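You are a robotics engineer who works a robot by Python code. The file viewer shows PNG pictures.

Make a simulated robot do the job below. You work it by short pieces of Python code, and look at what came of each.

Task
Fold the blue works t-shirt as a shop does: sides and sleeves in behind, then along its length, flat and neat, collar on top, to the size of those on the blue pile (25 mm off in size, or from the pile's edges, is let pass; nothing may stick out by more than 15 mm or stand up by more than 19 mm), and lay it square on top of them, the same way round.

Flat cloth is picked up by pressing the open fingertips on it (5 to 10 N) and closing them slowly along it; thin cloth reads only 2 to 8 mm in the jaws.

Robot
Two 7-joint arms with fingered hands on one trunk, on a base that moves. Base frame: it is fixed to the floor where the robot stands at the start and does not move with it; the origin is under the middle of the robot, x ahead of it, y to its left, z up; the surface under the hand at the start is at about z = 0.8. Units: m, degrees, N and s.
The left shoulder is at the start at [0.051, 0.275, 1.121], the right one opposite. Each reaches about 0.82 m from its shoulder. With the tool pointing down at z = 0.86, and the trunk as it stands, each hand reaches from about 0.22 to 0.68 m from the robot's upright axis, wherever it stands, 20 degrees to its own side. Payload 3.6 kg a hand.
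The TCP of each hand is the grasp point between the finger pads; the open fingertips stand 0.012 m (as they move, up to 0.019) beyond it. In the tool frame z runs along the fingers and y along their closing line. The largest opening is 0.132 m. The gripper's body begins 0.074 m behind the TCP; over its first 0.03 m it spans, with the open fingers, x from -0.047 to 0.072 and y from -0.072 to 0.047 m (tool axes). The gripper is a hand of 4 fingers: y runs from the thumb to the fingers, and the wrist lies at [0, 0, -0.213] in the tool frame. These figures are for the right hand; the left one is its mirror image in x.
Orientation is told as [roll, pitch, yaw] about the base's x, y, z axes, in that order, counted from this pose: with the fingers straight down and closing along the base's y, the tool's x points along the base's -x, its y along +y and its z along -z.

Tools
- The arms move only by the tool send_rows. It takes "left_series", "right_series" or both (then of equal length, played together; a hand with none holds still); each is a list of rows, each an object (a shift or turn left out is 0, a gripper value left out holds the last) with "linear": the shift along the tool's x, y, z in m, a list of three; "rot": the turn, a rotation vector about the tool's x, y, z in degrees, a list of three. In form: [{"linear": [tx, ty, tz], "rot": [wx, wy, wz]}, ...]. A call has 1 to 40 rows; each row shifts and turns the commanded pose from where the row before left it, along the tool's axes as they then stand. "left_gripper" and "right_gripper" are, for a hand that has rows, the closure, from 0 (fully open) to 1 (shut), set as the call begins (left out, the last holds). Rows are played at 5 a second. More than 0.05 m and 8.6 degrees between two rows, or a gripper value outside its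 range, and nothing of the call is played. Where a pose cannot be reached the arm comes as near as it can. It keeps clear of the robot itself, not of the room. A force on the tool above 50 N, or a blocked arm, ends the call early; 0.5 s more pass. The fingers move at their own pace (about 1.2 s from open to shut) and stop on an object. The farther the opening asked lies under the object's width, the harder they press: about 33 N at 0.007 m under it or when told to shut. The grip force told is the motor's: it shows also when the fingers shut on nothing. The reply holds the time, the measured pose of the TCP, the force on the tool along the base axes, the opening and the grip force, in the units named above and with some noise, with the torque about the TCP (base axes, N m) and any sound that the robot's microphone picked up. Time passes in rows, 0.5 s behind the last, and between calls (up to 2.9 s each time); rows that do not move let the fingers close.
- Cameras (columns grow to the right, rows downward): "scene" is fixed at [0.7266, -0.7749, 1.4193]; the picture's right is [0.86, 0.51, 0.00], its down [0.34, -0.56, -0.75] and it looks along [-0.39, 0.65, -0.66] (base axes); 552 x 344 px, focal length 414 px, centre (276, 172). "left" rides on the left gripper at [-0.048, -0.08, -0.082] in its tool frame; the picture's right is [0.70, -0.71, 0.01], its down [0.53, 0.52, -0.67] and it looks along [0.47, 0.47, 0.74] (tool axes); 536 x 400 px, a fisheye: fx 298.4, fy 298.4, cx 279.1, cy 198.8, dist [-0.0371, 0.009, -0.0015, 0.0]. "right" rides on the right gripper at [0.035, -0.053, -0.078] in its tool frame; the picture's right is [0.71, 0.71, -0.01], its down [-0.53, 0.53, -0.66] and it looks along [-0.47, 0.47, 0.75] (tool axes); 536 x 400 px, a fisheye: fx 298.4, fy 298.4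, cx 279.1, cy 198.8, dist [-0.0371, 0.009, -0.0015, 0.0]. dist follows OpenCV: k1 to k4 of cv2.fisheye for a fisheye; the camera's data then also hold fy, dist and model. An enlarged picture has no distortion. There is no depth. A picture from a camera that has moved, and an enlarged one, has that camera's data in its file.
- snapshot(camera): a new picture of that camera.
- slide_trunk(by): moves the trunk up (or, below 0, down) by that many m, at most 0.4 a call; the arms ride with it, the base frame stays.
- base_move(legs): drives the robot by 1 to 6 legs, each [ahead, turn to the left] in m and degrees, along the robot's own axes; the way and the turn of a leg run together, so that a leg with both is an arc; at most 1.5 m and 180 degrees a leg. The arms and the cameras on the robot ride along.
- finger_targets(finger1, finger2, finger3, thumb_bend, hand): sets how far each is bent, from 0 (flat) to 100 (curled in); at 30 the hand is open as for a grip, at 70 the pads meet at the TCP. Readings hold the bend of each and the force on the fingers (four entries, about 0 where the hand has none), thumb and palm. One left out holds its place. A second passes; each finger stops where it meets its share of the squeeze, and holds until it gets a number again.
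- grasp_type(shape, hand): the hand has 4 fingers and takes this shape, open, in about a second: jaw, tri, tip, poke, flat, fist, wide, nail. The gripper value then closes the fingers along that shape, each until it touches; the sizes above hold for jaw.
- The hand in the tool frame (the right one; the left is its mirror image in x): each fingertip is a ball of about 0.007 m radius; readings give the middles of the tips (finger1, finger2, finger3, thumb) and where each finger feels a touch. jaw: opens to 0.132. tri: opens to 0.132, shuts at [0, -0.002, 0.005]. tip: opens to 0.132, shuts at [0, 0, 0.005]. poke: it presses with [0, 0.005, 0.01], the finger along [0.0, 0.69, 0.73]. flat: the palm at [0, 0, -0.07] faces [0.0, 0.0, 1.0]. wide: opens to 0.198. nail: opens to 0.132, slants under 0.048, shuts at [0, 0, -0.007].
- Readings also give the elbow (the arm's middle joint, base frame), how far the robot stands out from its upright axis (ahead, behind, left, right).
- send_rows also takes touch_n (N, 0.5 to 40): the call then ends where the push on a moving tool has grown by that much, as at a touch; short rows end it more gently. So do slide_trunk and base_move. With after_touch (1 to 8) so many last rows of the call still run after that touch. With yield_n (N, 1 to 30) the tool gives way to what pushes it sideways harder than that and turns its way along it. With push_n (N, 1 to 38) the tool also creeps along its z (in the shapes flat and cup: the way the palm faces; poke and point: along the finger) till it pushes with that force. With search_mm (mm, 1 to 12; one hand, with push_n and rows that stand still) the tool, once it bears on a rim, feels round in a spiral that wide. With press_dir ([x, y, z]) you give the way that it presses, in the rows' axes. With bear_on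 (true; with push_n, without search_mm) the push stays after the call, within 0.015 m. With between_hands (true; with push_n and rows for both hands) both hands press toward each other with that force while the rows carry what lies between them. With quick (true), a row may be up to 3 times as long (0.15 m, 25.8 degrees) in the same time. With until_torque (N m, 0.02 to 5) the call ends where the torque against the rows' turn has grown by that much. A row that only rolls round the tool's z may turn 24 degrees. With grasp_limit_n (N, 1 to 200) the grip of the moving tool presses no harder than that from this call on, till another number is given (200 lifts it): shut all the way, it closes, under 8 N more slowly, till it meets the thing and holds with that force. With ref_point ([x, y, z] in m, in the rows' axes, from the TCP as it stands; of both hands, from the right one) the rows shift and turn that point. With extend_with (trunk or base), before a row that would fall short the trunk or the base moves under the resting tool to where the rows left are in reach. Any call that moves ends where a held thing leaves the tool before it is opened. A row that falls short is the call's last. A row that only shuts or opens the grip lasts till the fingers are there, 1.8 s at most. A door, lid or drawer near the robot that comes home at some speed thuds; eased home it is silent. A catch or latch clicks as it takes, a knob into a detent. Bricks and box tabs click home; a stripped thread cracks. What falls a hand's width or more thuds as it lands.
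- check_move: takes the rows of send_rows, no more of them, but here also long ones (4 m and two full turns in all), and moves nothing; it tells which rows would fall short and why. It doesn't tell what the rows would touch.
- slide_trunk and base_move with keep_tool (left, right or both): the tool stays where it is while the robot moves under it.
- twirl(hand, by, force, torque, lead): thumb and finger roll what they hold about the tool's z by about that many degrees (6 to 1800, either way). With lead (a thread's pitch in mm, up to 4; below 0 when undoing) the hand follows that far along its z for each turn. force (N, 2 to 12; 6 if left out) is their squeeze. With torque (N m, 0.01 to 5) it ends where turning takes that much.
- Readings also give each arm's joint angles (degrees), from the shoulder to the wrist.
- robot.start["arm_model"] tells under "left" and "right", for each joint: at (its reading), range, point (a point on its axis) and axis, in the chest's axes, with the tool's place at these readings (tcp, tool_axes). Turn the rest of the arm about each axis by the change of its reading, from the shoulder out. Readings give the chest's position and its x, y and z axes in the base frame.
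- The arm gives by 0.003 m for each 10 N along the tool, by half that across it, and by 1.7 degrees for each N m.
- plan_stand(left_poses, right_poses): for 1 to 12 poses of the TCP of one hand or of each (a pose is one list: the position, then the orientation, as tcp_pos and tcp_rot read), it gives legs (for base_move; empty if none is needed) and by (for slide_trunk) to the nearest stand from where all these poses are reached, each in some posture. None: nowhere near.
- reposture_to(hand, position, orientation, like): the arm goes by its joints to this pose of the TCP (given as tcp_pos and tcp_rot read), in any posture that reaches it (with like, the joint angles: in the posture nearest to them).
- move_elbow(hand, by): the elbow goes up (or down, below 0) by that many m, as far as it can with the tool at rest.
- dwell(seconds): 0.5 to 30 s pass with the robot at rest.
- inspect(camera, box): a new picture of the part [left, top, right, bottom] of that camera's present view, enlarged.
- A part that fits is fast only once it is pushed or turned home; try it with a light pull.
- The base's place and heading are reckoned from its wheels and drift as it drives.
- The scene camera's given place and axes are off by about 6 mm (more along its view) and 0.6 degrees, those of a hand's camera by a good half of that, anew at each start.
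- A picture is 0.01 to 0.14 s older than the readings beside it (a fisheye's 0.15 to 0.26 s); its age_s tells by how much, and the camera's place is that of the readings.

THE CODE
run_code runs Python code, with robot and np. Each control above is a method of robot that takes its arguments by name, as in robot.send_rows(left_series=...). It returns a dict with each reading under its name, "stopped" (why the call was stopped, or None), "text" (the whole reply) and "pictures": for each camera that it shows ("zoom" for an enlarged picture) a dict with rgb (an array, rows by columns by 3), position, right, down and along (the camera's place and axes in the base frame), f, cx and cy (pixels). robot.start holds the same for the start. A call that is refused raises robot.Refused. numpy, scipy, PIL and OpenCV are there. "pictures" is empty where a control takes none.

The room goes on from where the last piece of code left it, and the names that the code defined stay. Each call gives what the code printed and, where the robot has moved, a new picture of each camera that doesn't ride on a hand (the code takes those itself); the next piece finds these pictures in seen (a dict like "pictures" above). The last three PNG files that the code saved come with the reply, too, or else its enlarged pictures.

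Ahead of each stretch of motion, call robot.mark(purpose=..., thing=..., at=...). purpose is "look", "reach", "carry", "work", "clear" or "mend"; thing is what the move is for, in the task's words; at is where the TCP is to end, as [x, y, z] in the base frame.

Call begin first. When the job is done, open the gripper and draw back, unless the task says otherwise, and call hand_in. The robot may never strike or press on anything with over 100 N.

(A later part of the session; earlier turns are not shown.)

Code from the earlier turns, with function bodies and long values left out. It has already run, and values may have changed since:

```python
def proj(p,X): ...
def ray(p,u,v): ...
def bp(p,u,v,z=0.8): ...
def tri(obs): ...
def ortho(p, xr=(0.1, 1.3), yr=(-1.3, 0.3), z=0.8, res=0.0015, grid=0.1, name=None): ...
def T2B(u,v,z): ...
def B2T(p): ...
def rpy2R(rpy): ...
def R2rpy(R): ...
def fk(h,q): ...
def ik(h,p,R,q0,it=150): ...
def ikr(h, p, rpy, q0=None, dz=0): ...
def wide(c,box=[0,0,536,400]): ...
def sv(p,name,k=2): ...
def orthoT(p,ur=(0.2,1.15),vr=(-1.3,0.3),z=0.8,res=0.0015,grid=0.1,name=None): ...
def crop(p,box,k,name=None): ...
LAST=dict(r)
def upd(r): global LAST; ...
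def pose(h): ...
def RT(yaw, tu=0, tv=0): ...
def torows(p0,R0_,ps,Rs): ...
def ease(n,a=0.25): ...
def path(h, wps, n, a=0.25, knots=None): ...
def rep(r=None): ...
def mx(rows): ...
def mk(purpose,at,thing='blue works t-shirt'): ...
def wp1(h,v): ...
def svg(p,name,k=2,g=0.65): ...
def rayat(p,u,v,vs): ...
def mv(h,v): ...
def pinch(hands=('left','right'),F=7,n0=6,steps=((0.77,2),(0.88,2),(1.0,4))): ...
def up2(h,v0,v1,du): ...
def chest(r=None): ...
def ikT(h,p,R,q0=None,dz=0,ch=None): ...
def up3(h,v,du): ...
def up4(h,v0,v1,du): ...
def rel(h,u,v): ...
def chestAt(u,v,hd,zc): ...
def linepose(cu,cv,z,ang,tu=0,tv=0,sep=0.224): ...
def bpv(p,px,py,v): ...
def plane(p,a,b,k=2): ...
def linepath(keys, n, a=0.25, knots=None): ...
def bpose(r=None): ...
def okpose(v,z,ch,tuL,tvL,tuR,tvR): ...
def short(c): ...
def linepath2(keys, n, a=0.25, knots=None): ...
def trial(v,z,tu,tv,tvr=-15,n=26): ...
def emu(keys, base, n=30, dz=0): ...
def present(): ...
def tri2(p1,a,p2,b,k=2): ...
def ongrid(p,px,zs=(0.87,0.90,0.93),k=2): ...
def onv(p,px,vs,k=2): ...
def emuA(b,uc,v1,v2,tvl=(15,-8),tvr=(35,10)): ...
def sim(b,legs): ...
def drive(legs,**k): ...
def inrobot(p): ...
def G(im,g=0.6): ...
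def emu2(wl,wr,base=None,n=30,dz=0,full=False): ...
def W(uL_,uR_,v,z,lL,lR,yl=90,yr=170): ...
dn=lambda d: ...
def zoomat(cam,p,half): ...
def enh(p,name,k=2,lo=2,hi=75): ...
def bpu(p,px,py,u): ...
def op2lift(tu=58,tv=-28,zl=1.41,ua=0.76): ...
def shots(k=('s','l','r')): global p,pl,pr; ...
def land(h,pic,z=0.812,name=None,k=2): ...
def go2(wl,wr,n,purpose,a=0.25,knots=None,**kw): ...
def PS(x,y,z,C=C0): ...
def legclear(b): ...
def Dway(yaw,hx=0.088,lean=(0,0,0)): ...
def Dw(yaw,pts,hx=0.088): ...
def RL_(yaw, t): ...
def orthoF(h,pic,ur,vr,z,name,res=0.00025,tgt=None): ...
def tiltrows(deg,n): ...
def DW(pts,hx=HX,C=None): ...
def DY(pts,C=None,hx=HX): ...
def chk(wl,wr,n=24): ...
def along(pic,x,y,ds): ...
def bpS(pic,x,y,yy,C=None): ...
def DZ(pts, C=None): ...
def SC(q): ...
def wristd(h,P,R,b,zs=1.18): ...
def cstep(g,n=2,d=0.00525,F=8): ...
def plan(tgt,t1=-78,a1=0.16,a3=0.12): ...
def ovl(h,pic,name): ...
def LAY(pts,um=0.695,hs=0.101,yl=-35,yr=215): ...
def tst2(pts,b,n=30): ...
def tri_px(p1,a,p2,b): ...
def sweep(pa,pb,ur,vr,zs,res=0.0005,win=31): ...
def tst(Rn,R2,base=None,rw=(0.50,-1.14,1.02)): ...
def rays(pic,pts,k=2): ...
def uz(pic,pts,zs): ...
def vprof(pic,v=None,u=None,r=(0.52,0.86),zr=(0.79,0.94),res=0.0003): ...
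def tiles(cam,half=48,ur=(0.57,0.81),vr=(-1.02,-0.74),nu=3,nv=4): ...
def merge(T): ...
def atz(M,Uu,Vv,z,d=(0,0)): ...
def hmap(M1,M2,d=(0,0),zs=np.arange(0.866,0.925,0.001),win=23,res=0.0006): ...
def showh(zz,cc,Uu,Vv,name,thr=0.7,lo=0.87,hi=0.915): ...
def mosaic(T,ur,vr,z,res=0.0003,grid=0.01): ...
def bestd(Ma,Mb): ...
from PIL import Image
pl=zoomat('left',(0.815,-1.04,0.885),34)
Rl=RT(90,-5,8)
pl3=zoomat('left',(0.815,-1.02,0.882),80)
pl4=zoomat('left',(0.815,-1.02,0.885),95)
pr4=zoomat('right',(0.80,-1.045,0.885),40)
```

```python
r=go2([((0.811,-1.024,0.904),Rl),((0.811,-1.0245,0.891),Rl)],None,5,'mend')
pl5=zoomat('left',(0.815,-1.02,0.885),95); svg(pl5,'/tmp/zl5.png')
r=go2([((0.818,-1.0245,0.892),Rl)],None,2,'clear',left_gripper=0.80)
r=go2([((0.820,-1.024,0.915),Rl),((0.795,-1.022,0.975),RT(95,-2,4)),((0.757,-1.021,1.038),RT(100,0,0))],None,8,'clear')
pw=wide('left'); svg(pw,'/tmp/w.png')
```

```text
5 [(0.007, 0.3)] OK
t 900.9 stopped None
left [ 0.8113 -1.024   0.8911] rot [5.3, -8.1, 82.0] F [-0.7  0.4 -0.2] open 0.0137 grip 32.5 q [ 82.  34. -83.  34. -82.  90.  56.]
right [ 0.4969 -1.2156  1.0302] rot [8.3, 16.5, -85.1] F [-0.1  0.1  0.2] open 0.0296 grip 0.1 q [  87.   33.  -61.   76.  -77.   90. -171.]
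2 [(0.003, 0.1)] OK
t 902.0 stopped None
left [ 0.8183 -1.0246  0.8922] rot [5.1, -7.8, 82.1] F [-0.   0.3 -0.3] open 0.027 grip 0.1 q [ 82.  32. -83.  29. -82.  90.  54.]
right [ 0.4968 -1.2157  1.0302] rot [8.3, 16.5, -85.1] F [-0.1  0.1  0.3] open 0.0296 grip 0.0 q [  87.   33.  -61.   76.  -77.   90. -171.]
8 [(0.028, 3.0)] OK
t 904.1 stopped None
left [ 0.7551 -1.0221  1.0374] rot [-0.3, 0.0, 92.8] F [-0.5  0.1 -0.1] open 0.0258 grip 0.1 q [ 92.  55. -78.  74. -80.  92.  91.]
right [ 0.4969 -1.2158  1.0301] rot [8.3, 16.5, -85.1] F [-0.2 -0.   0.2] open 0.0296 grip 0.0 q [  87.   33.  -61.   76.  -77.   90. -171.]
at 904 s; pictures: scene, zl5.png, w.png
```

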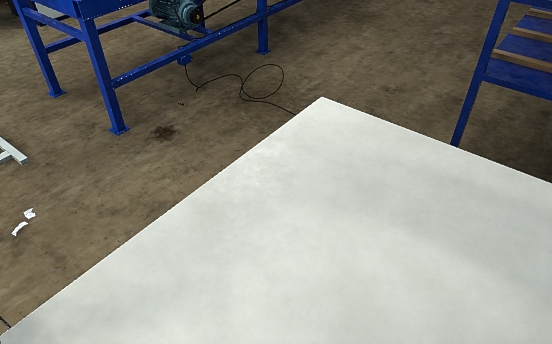

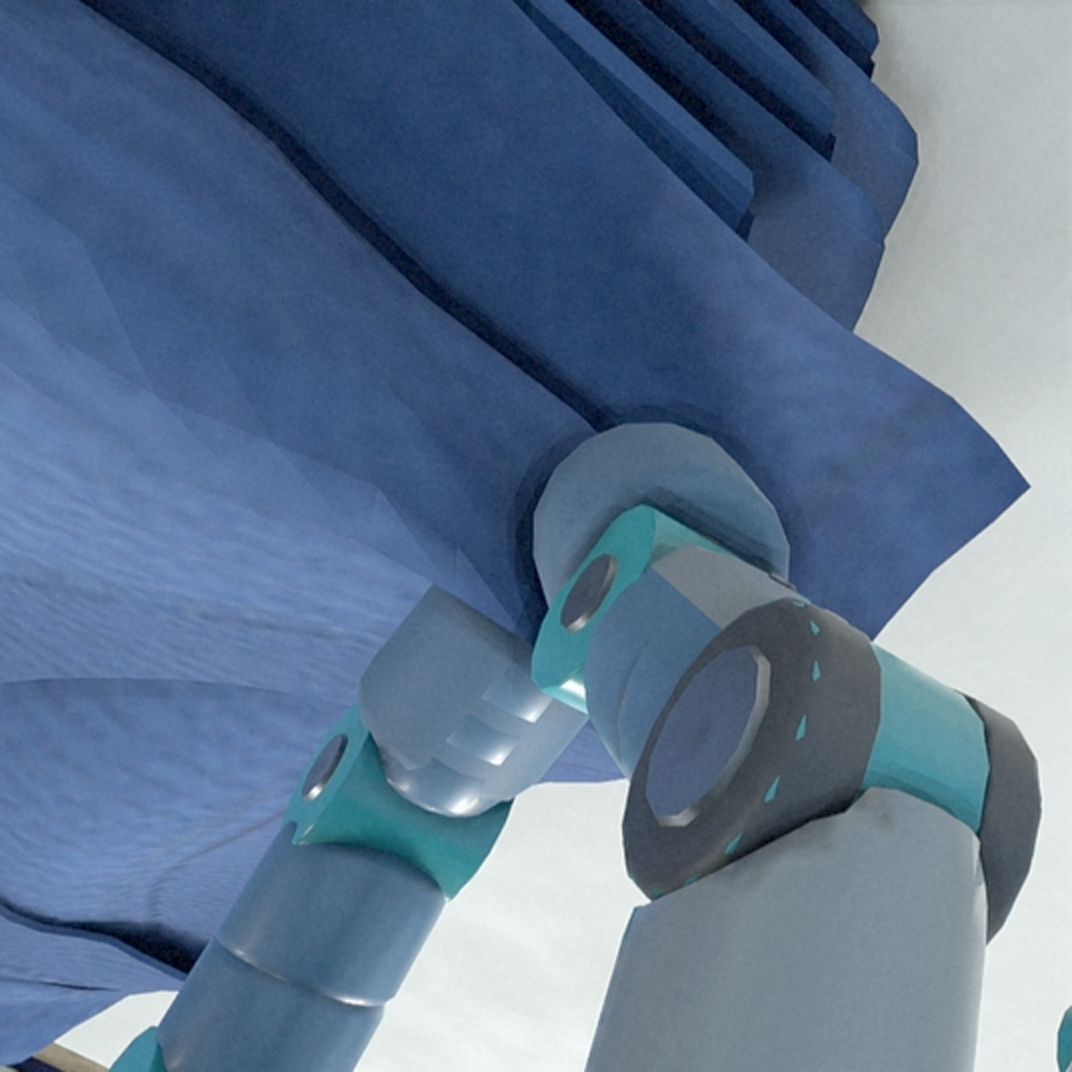

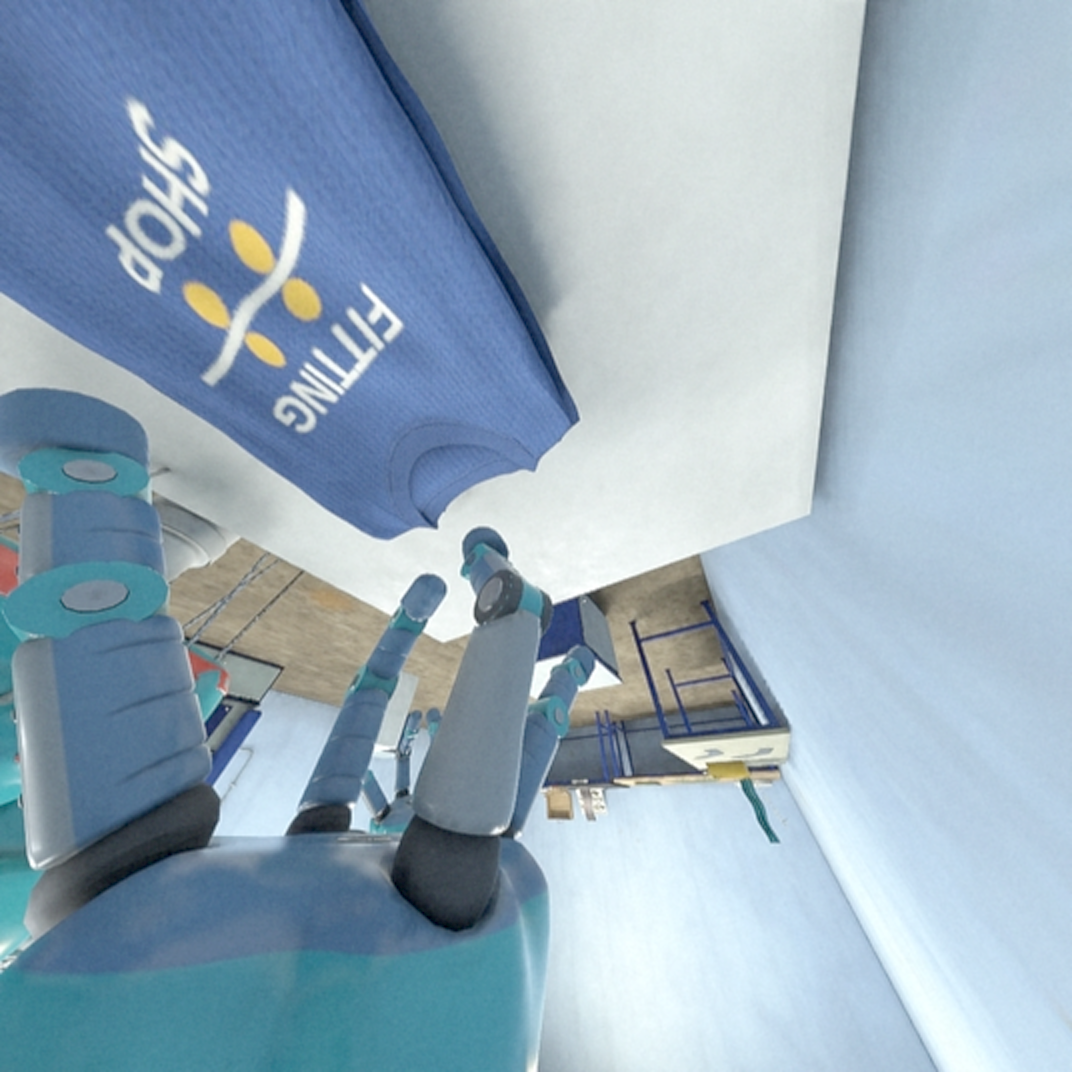

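```python
T2=tiles('left',48,(0.57,0.82),(-1.03,-0.72),4,5)
m=mosaic(T2,(0.52,0.86),(-1.09,-0.68),0.888,res=0.0004,grid=0.01)
Image.fromarray(m.astype(np.uint8)).save('/tmp/mos.png')
pl6=zoomat('left',(0.80,-1.03,0.885),55); svg(pl6,'/tmp/zl6.png')
pr6=zoomat('right',(0.70,-1.04,0.885),80); svg(pr6,'/tmp/zr6.png')
```

```text
at 904 s; pictures: mos.png, zl6.png, zr6.png
```

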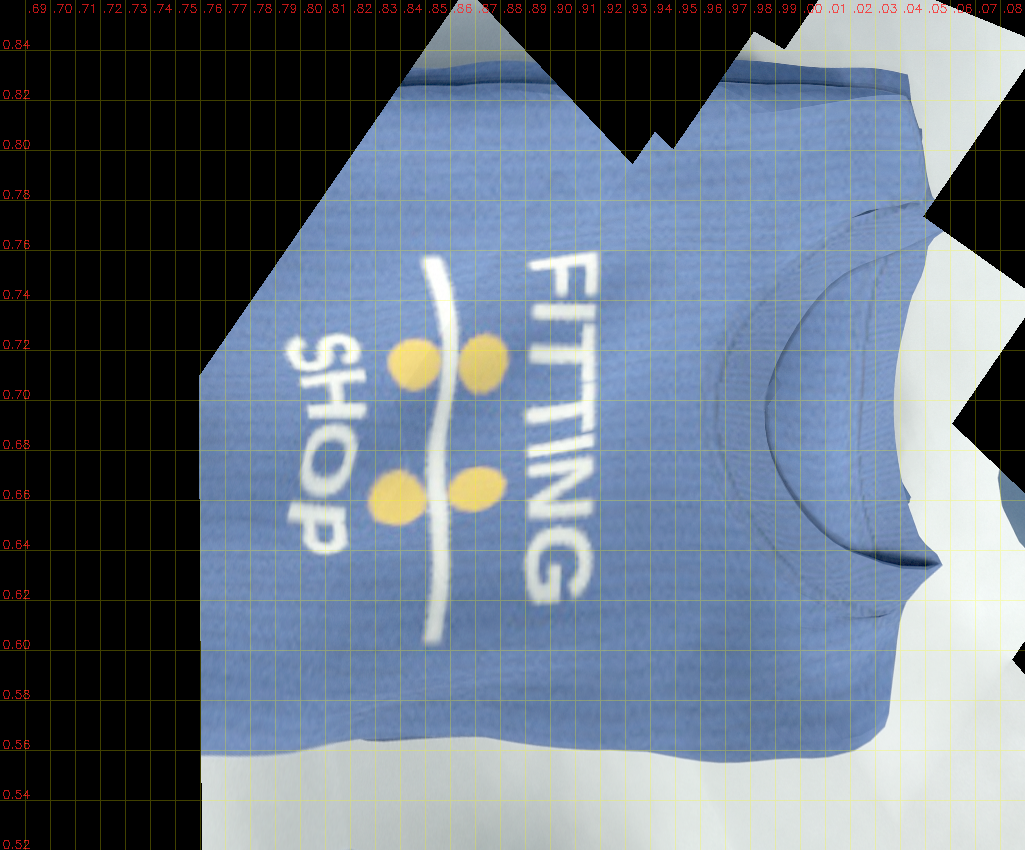

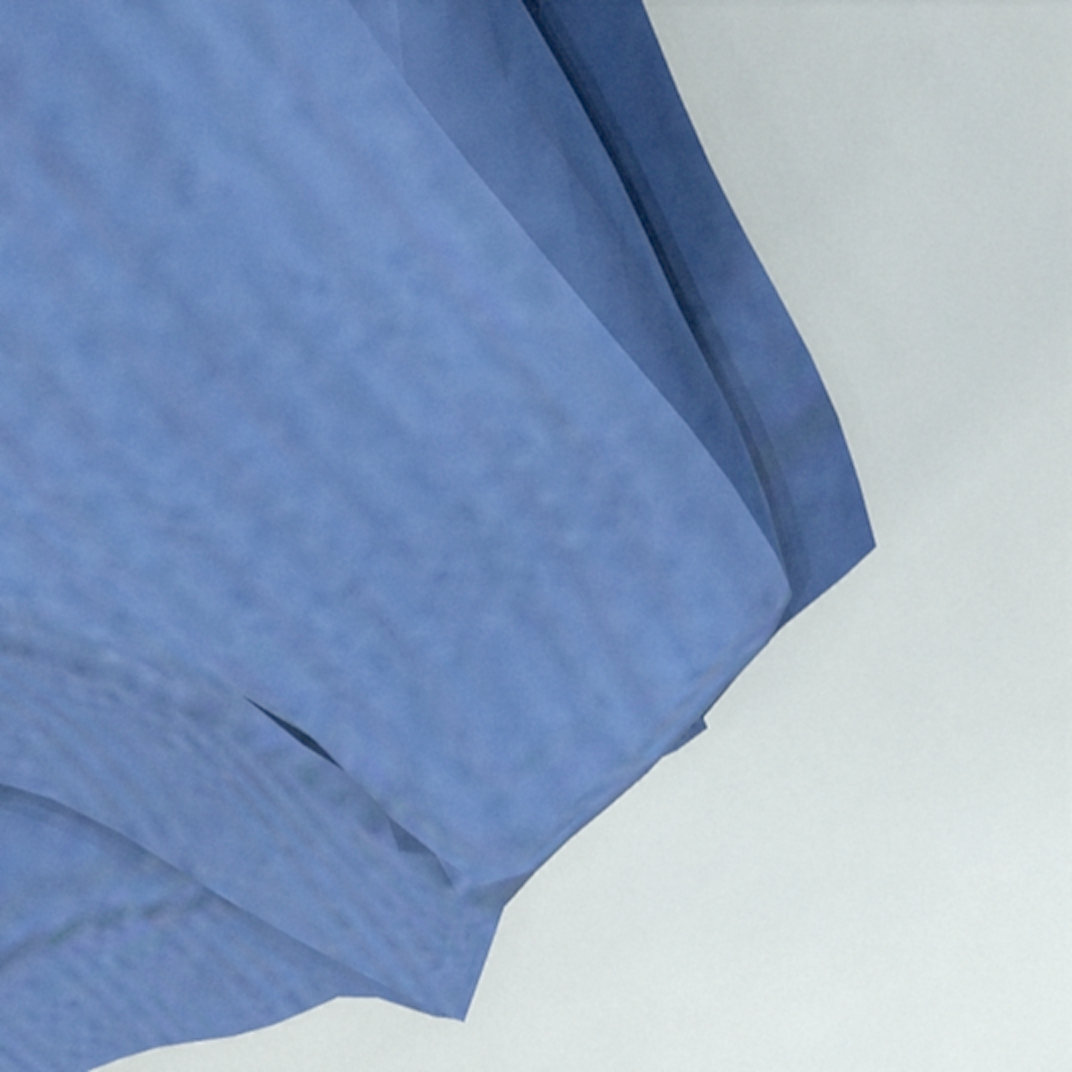

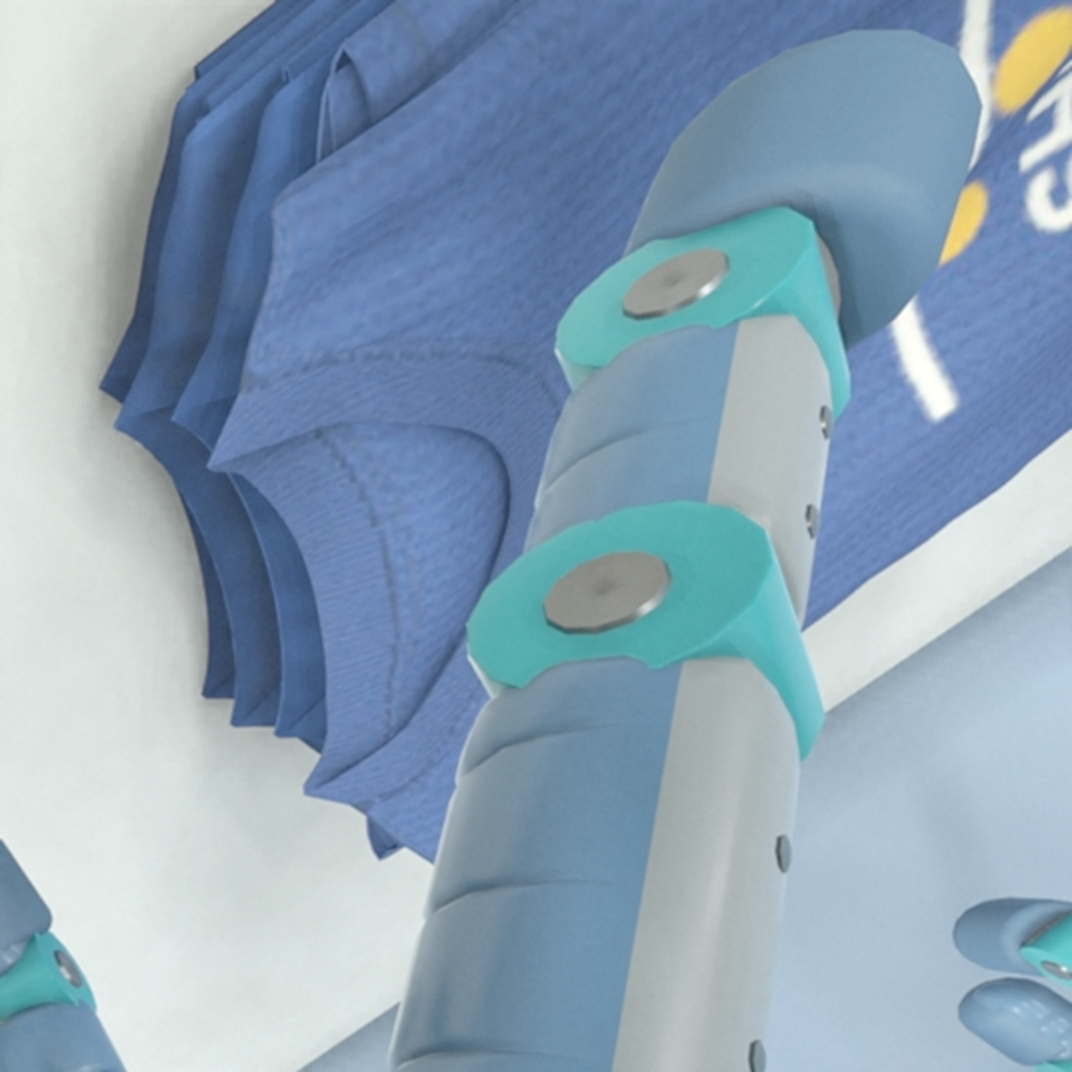

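```python
r=go2([((0.63,-0.975,1.048),RT(100,0,0)),((0.485,-0.93,1.05),RT(100,0,0))],None,9,'clear',left_gripper=0.0)
pw=wide('left'); svg(pw,'/tmp/w.png')
T3=tiles('left',48,(0.55,0.82),(-1.03,-0.72),4,5)
m=mosaic(T3,(0.52,0.86),(-1.09,-0.68),0.888,res=0.0004,grid=0.01)
Image.fromarray(m.astype(np.uint8)).save('/tmp/mos.png')
print(B2T(pw['position']))
```

```text
9 [(0.042, 0.1)] OK
t 906.4 stopped None
left [ 0.4836 -0.9305  1.0483] rot [0.2, 0.0, 92.8] F [-0.3  0.2 -0.2] open 0.1311 grip 0.1 q [100.  62. -72. 135. -70.  85. 146.]
right [ 0.4968 -1.2156  1.0299] rot [8.3, 16.5, -85.1] F [-0.1  0.1  0.2] open 0.0296 grip 0.0 q [  87.   33.  -61.   76.  -77.   90. -171.]
[ 0.56614776 -0.87433728  1.1239    ]
at 906 s; pictures: scene, w.png, mos.png
```

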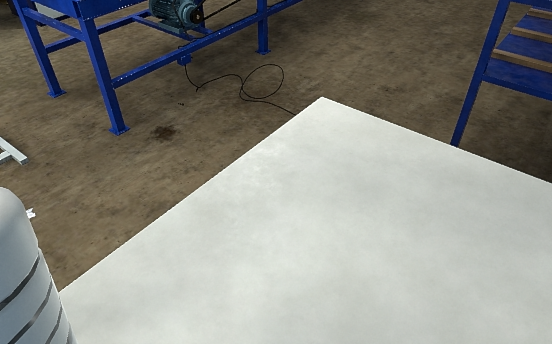

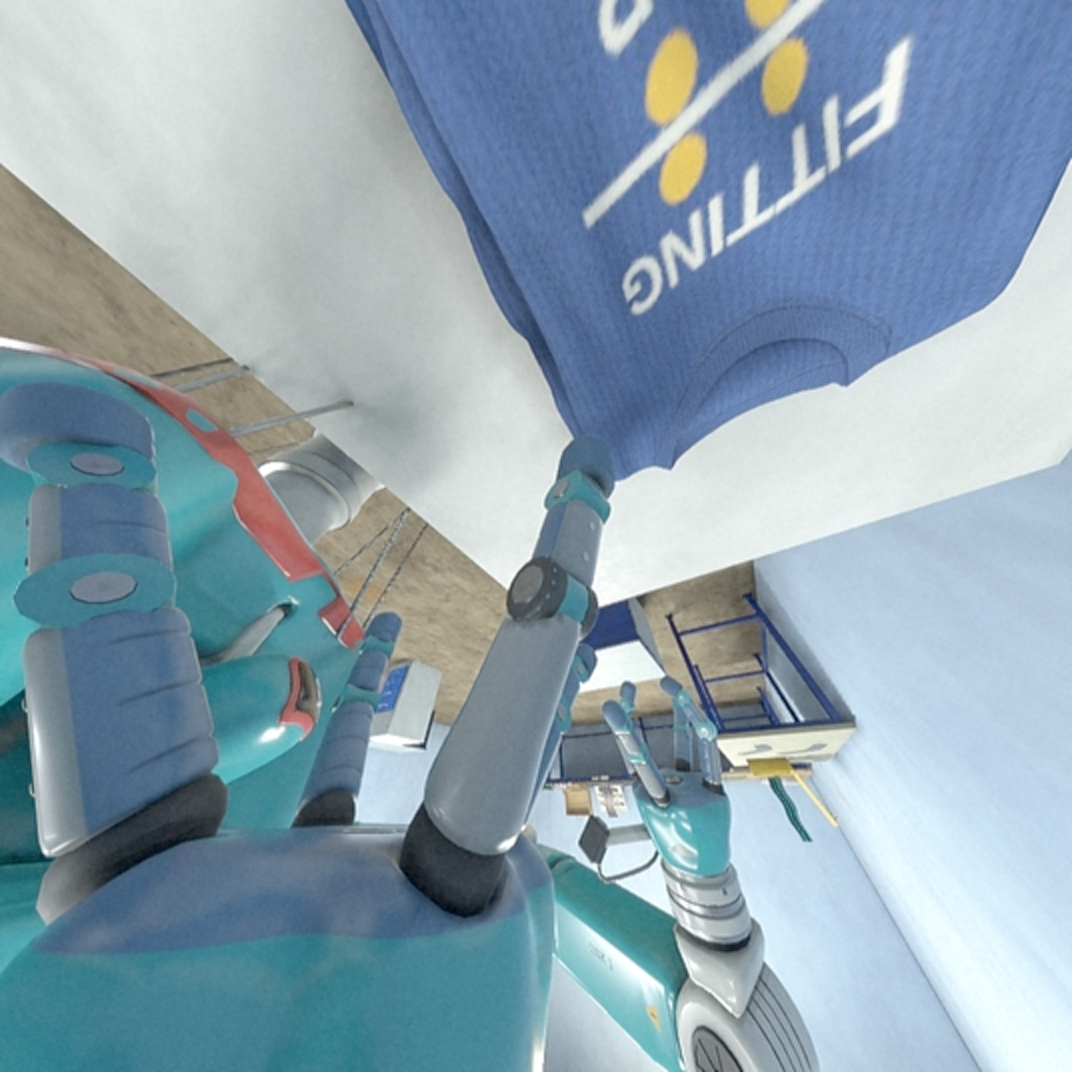

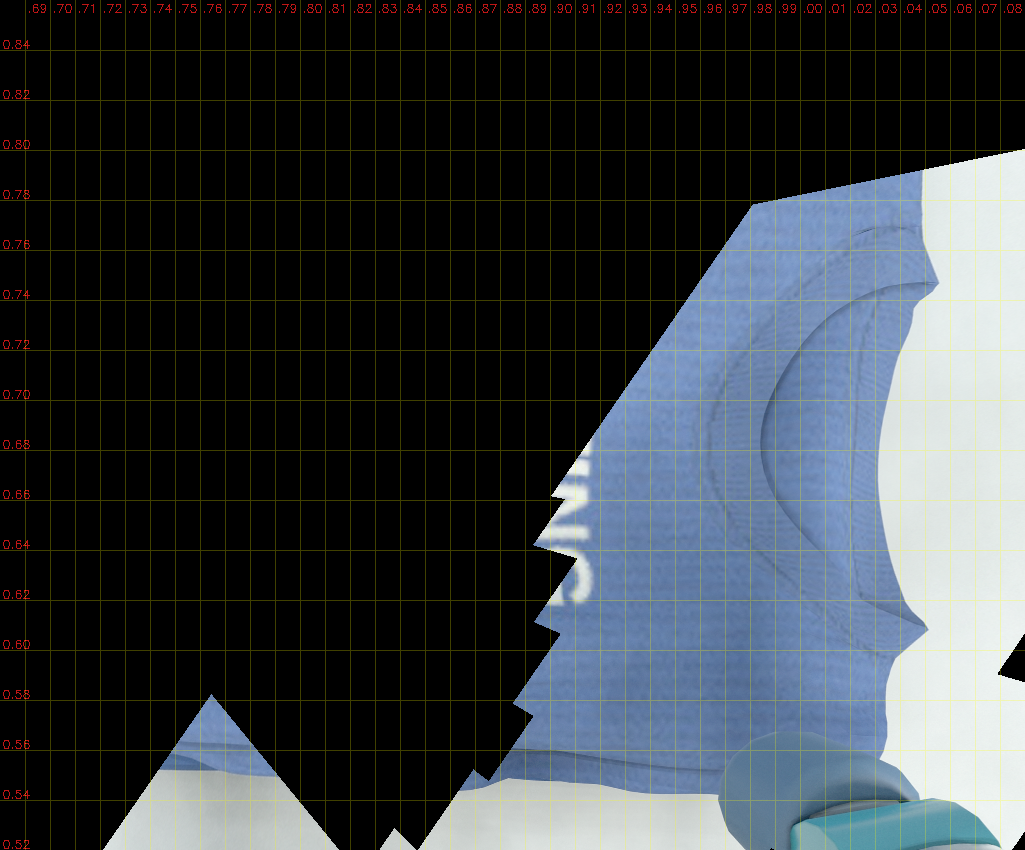

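```python
Z=[]
for v in (-0.76,-0.80,-0.84,-0.88,-0.92,-0.96,-1.0):
    try:
        Z.append(zoomat('left',(0.555,v,0.885),45))
    except Exception as e: print(v,e)
print(type(T3),len(T3),type(T3[0]))
m=mosaic(Z+[pw],(0.52,0.62),(-1.06,-0.68),0.885,res=0.0003,grid=0.01)
Image.fromarray(m.astype(np.uint8)).save('/tmp/mos.png')
raw=robot.snapshot(camera='left')['pictures']['left']
Image.fromarray(raw['rgb']).resize((1072,800),Image.BICUBIC).save('/tmp/raw.png')
```

```text
-0.76 can't multiply sequence by non-int of type 'float'
-0.8 can't multiply sequence by non-int of type 'float'
-0.84 can't multiply sequence by non-int of type 'float'
-0.88 can't multiply sequence by non-int of type 'float'
-0.92 can't multiply sequence by non-int of type 'float'
-0.96 can't multiply sequence by non-int of type 'float'
-1.0 can't multiply sequence by non-int of type 'float'
<class 'list'> 11 <class 'dict'>
Traceback (most recent call last):
  File "code378", line 7, in <module>
    m=mosaic(Z+[pw],(0.52,0.62),(-1.06,-0.68),0.885,res=0.0003,grid=0.01)
  File "code354", line 2, in mosaic
    us=np.arange(ur[1],ur[0],-res);vs=np.arange(vr[1],vr[0],-res);Vv,Uu=np.meshgrid(vs,us);X=Uu[...,None]*U+Vv[...,None]*V+z*Z
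                                                                                                                           ~^~
TypeError: can't multiply sequence by non-int of type 'float'
at 906 s; pictures: none, as the robot has not moved
```

```python
Z=np.array([0,0,1.0])
print(T2B(0.5,-1.0,0.9), B2T(T2B(0.5,-1.0,0.9)))
ZZ=[]
for v in (-0.76,-0.80,-0.84,-0.88,-0.92,-0.96,-1.0):
    try:
        ZZ.append(zoomat('left',(0.555,v,0.885),45))
    except Exception as e: print(v,e)
m=mosaic(ZZ+[pw],(0.52,0.62),(-1.06,-0.68),0.885,res=0.0003,grid=0.01)
Image.fromarray(m.astype(np.uint8)).save('/tmp/mos.png')
raw=robot.snapshot(camera='left')['pictures']['left']
Image.fromarray(raw['rgb']).resize((1072,800),Image.BICUBIC).save('/tmp/raw.png')
```

```text
[ 0.37072412 -1.05478132  0.9       ] [ 0.5 -1.   0.9]
at 906 s; pictures: mos.png, raw.png
```

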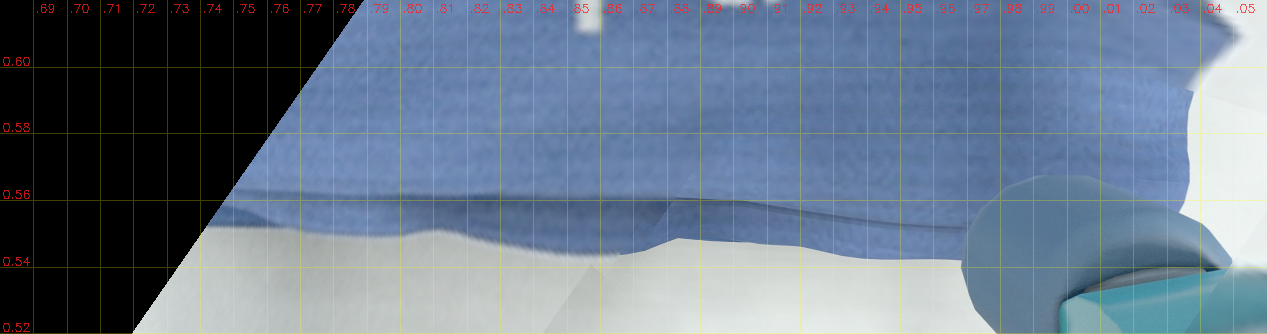

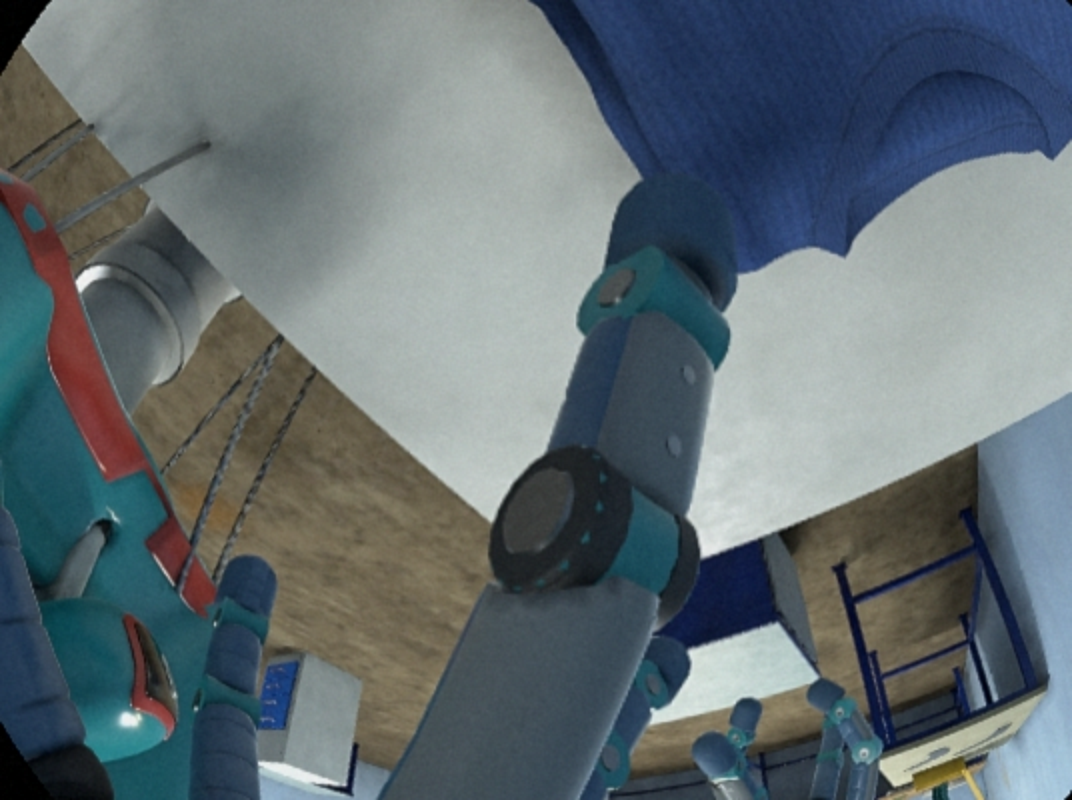

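```python
for i,v in enumerate((-0.80,-0.86,-0.93)):
    p_=zoomat('left',(0.553,v,0.885),40); svg(p_,f'/tmp/n{i}.png')
    globals()[f'pn{i}']=p_
```

```text
at 906 s; pictures: n0.png, n1.png, n2.png
```

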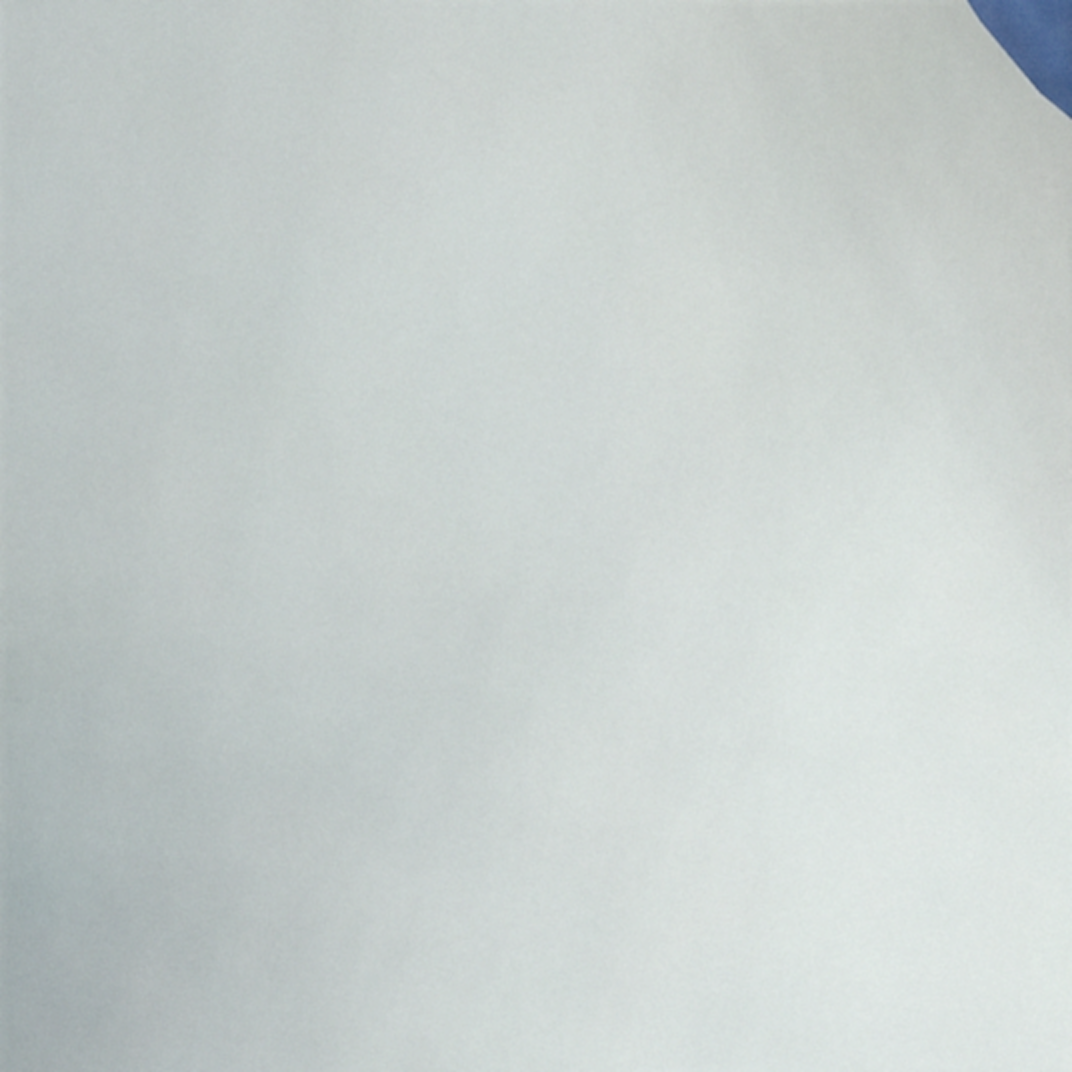

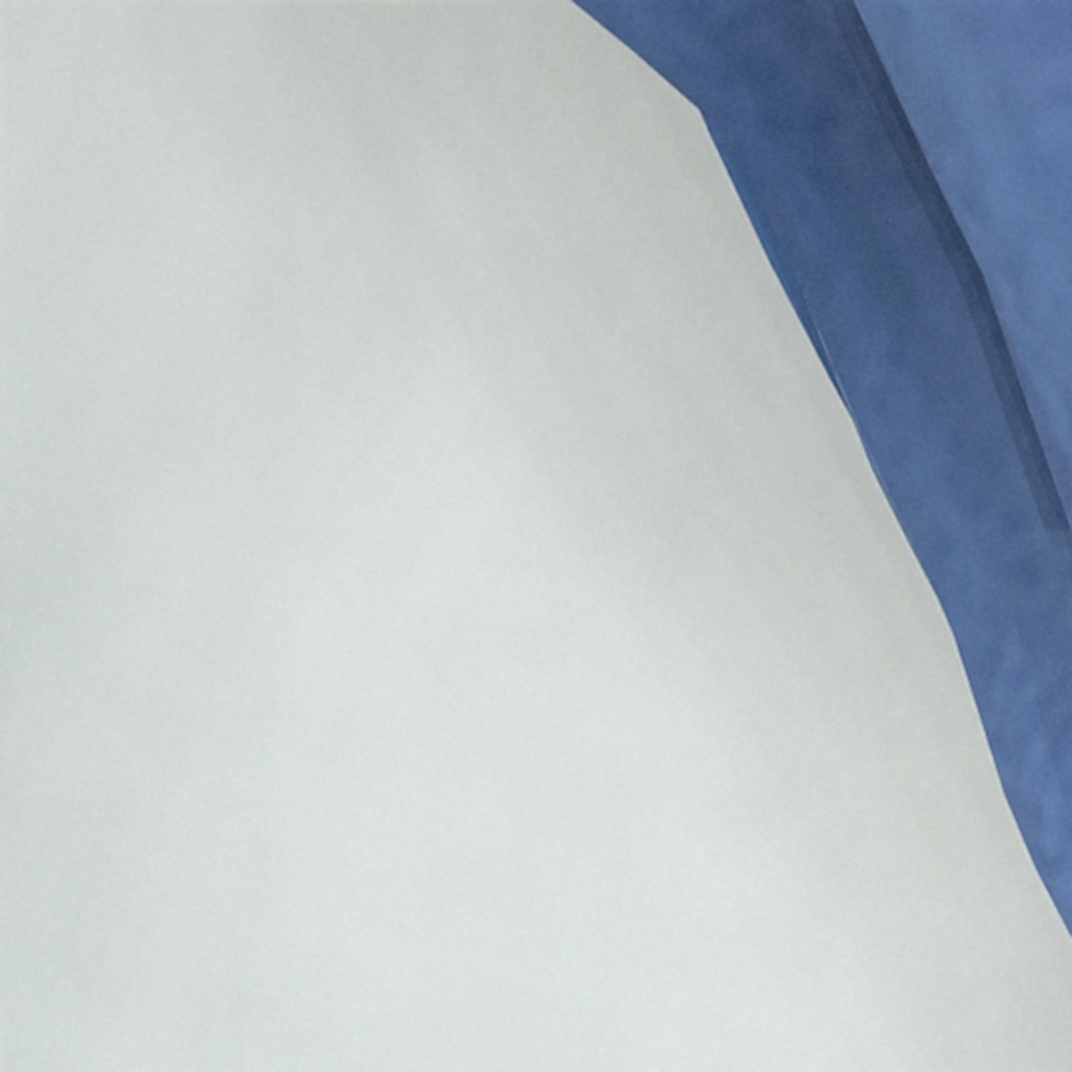

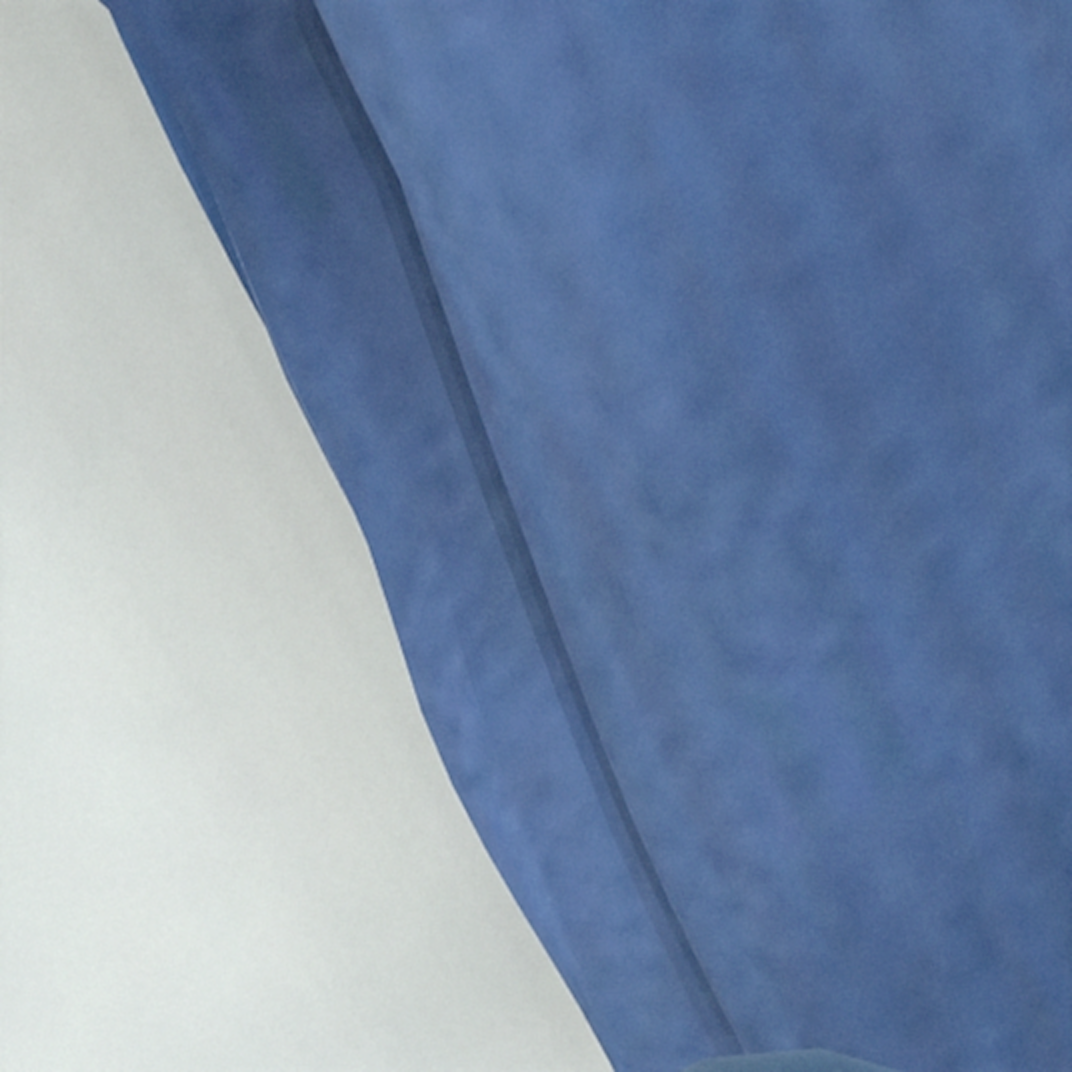

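```python
pwr=wide('right'); svg(pwr,'/tmp/wr.png')
prn=zoomat('right',(0.553,-0.97,0.88),50); svg(prn,'/tmp/rn.png')
prn2=zoomat('right',(0.553,-0.87,0.88),40); svg(prn2,'/tmp/rn2.png')
```

```text
at 906 s; pictures: wr.png, rn.png, rn2.png
```

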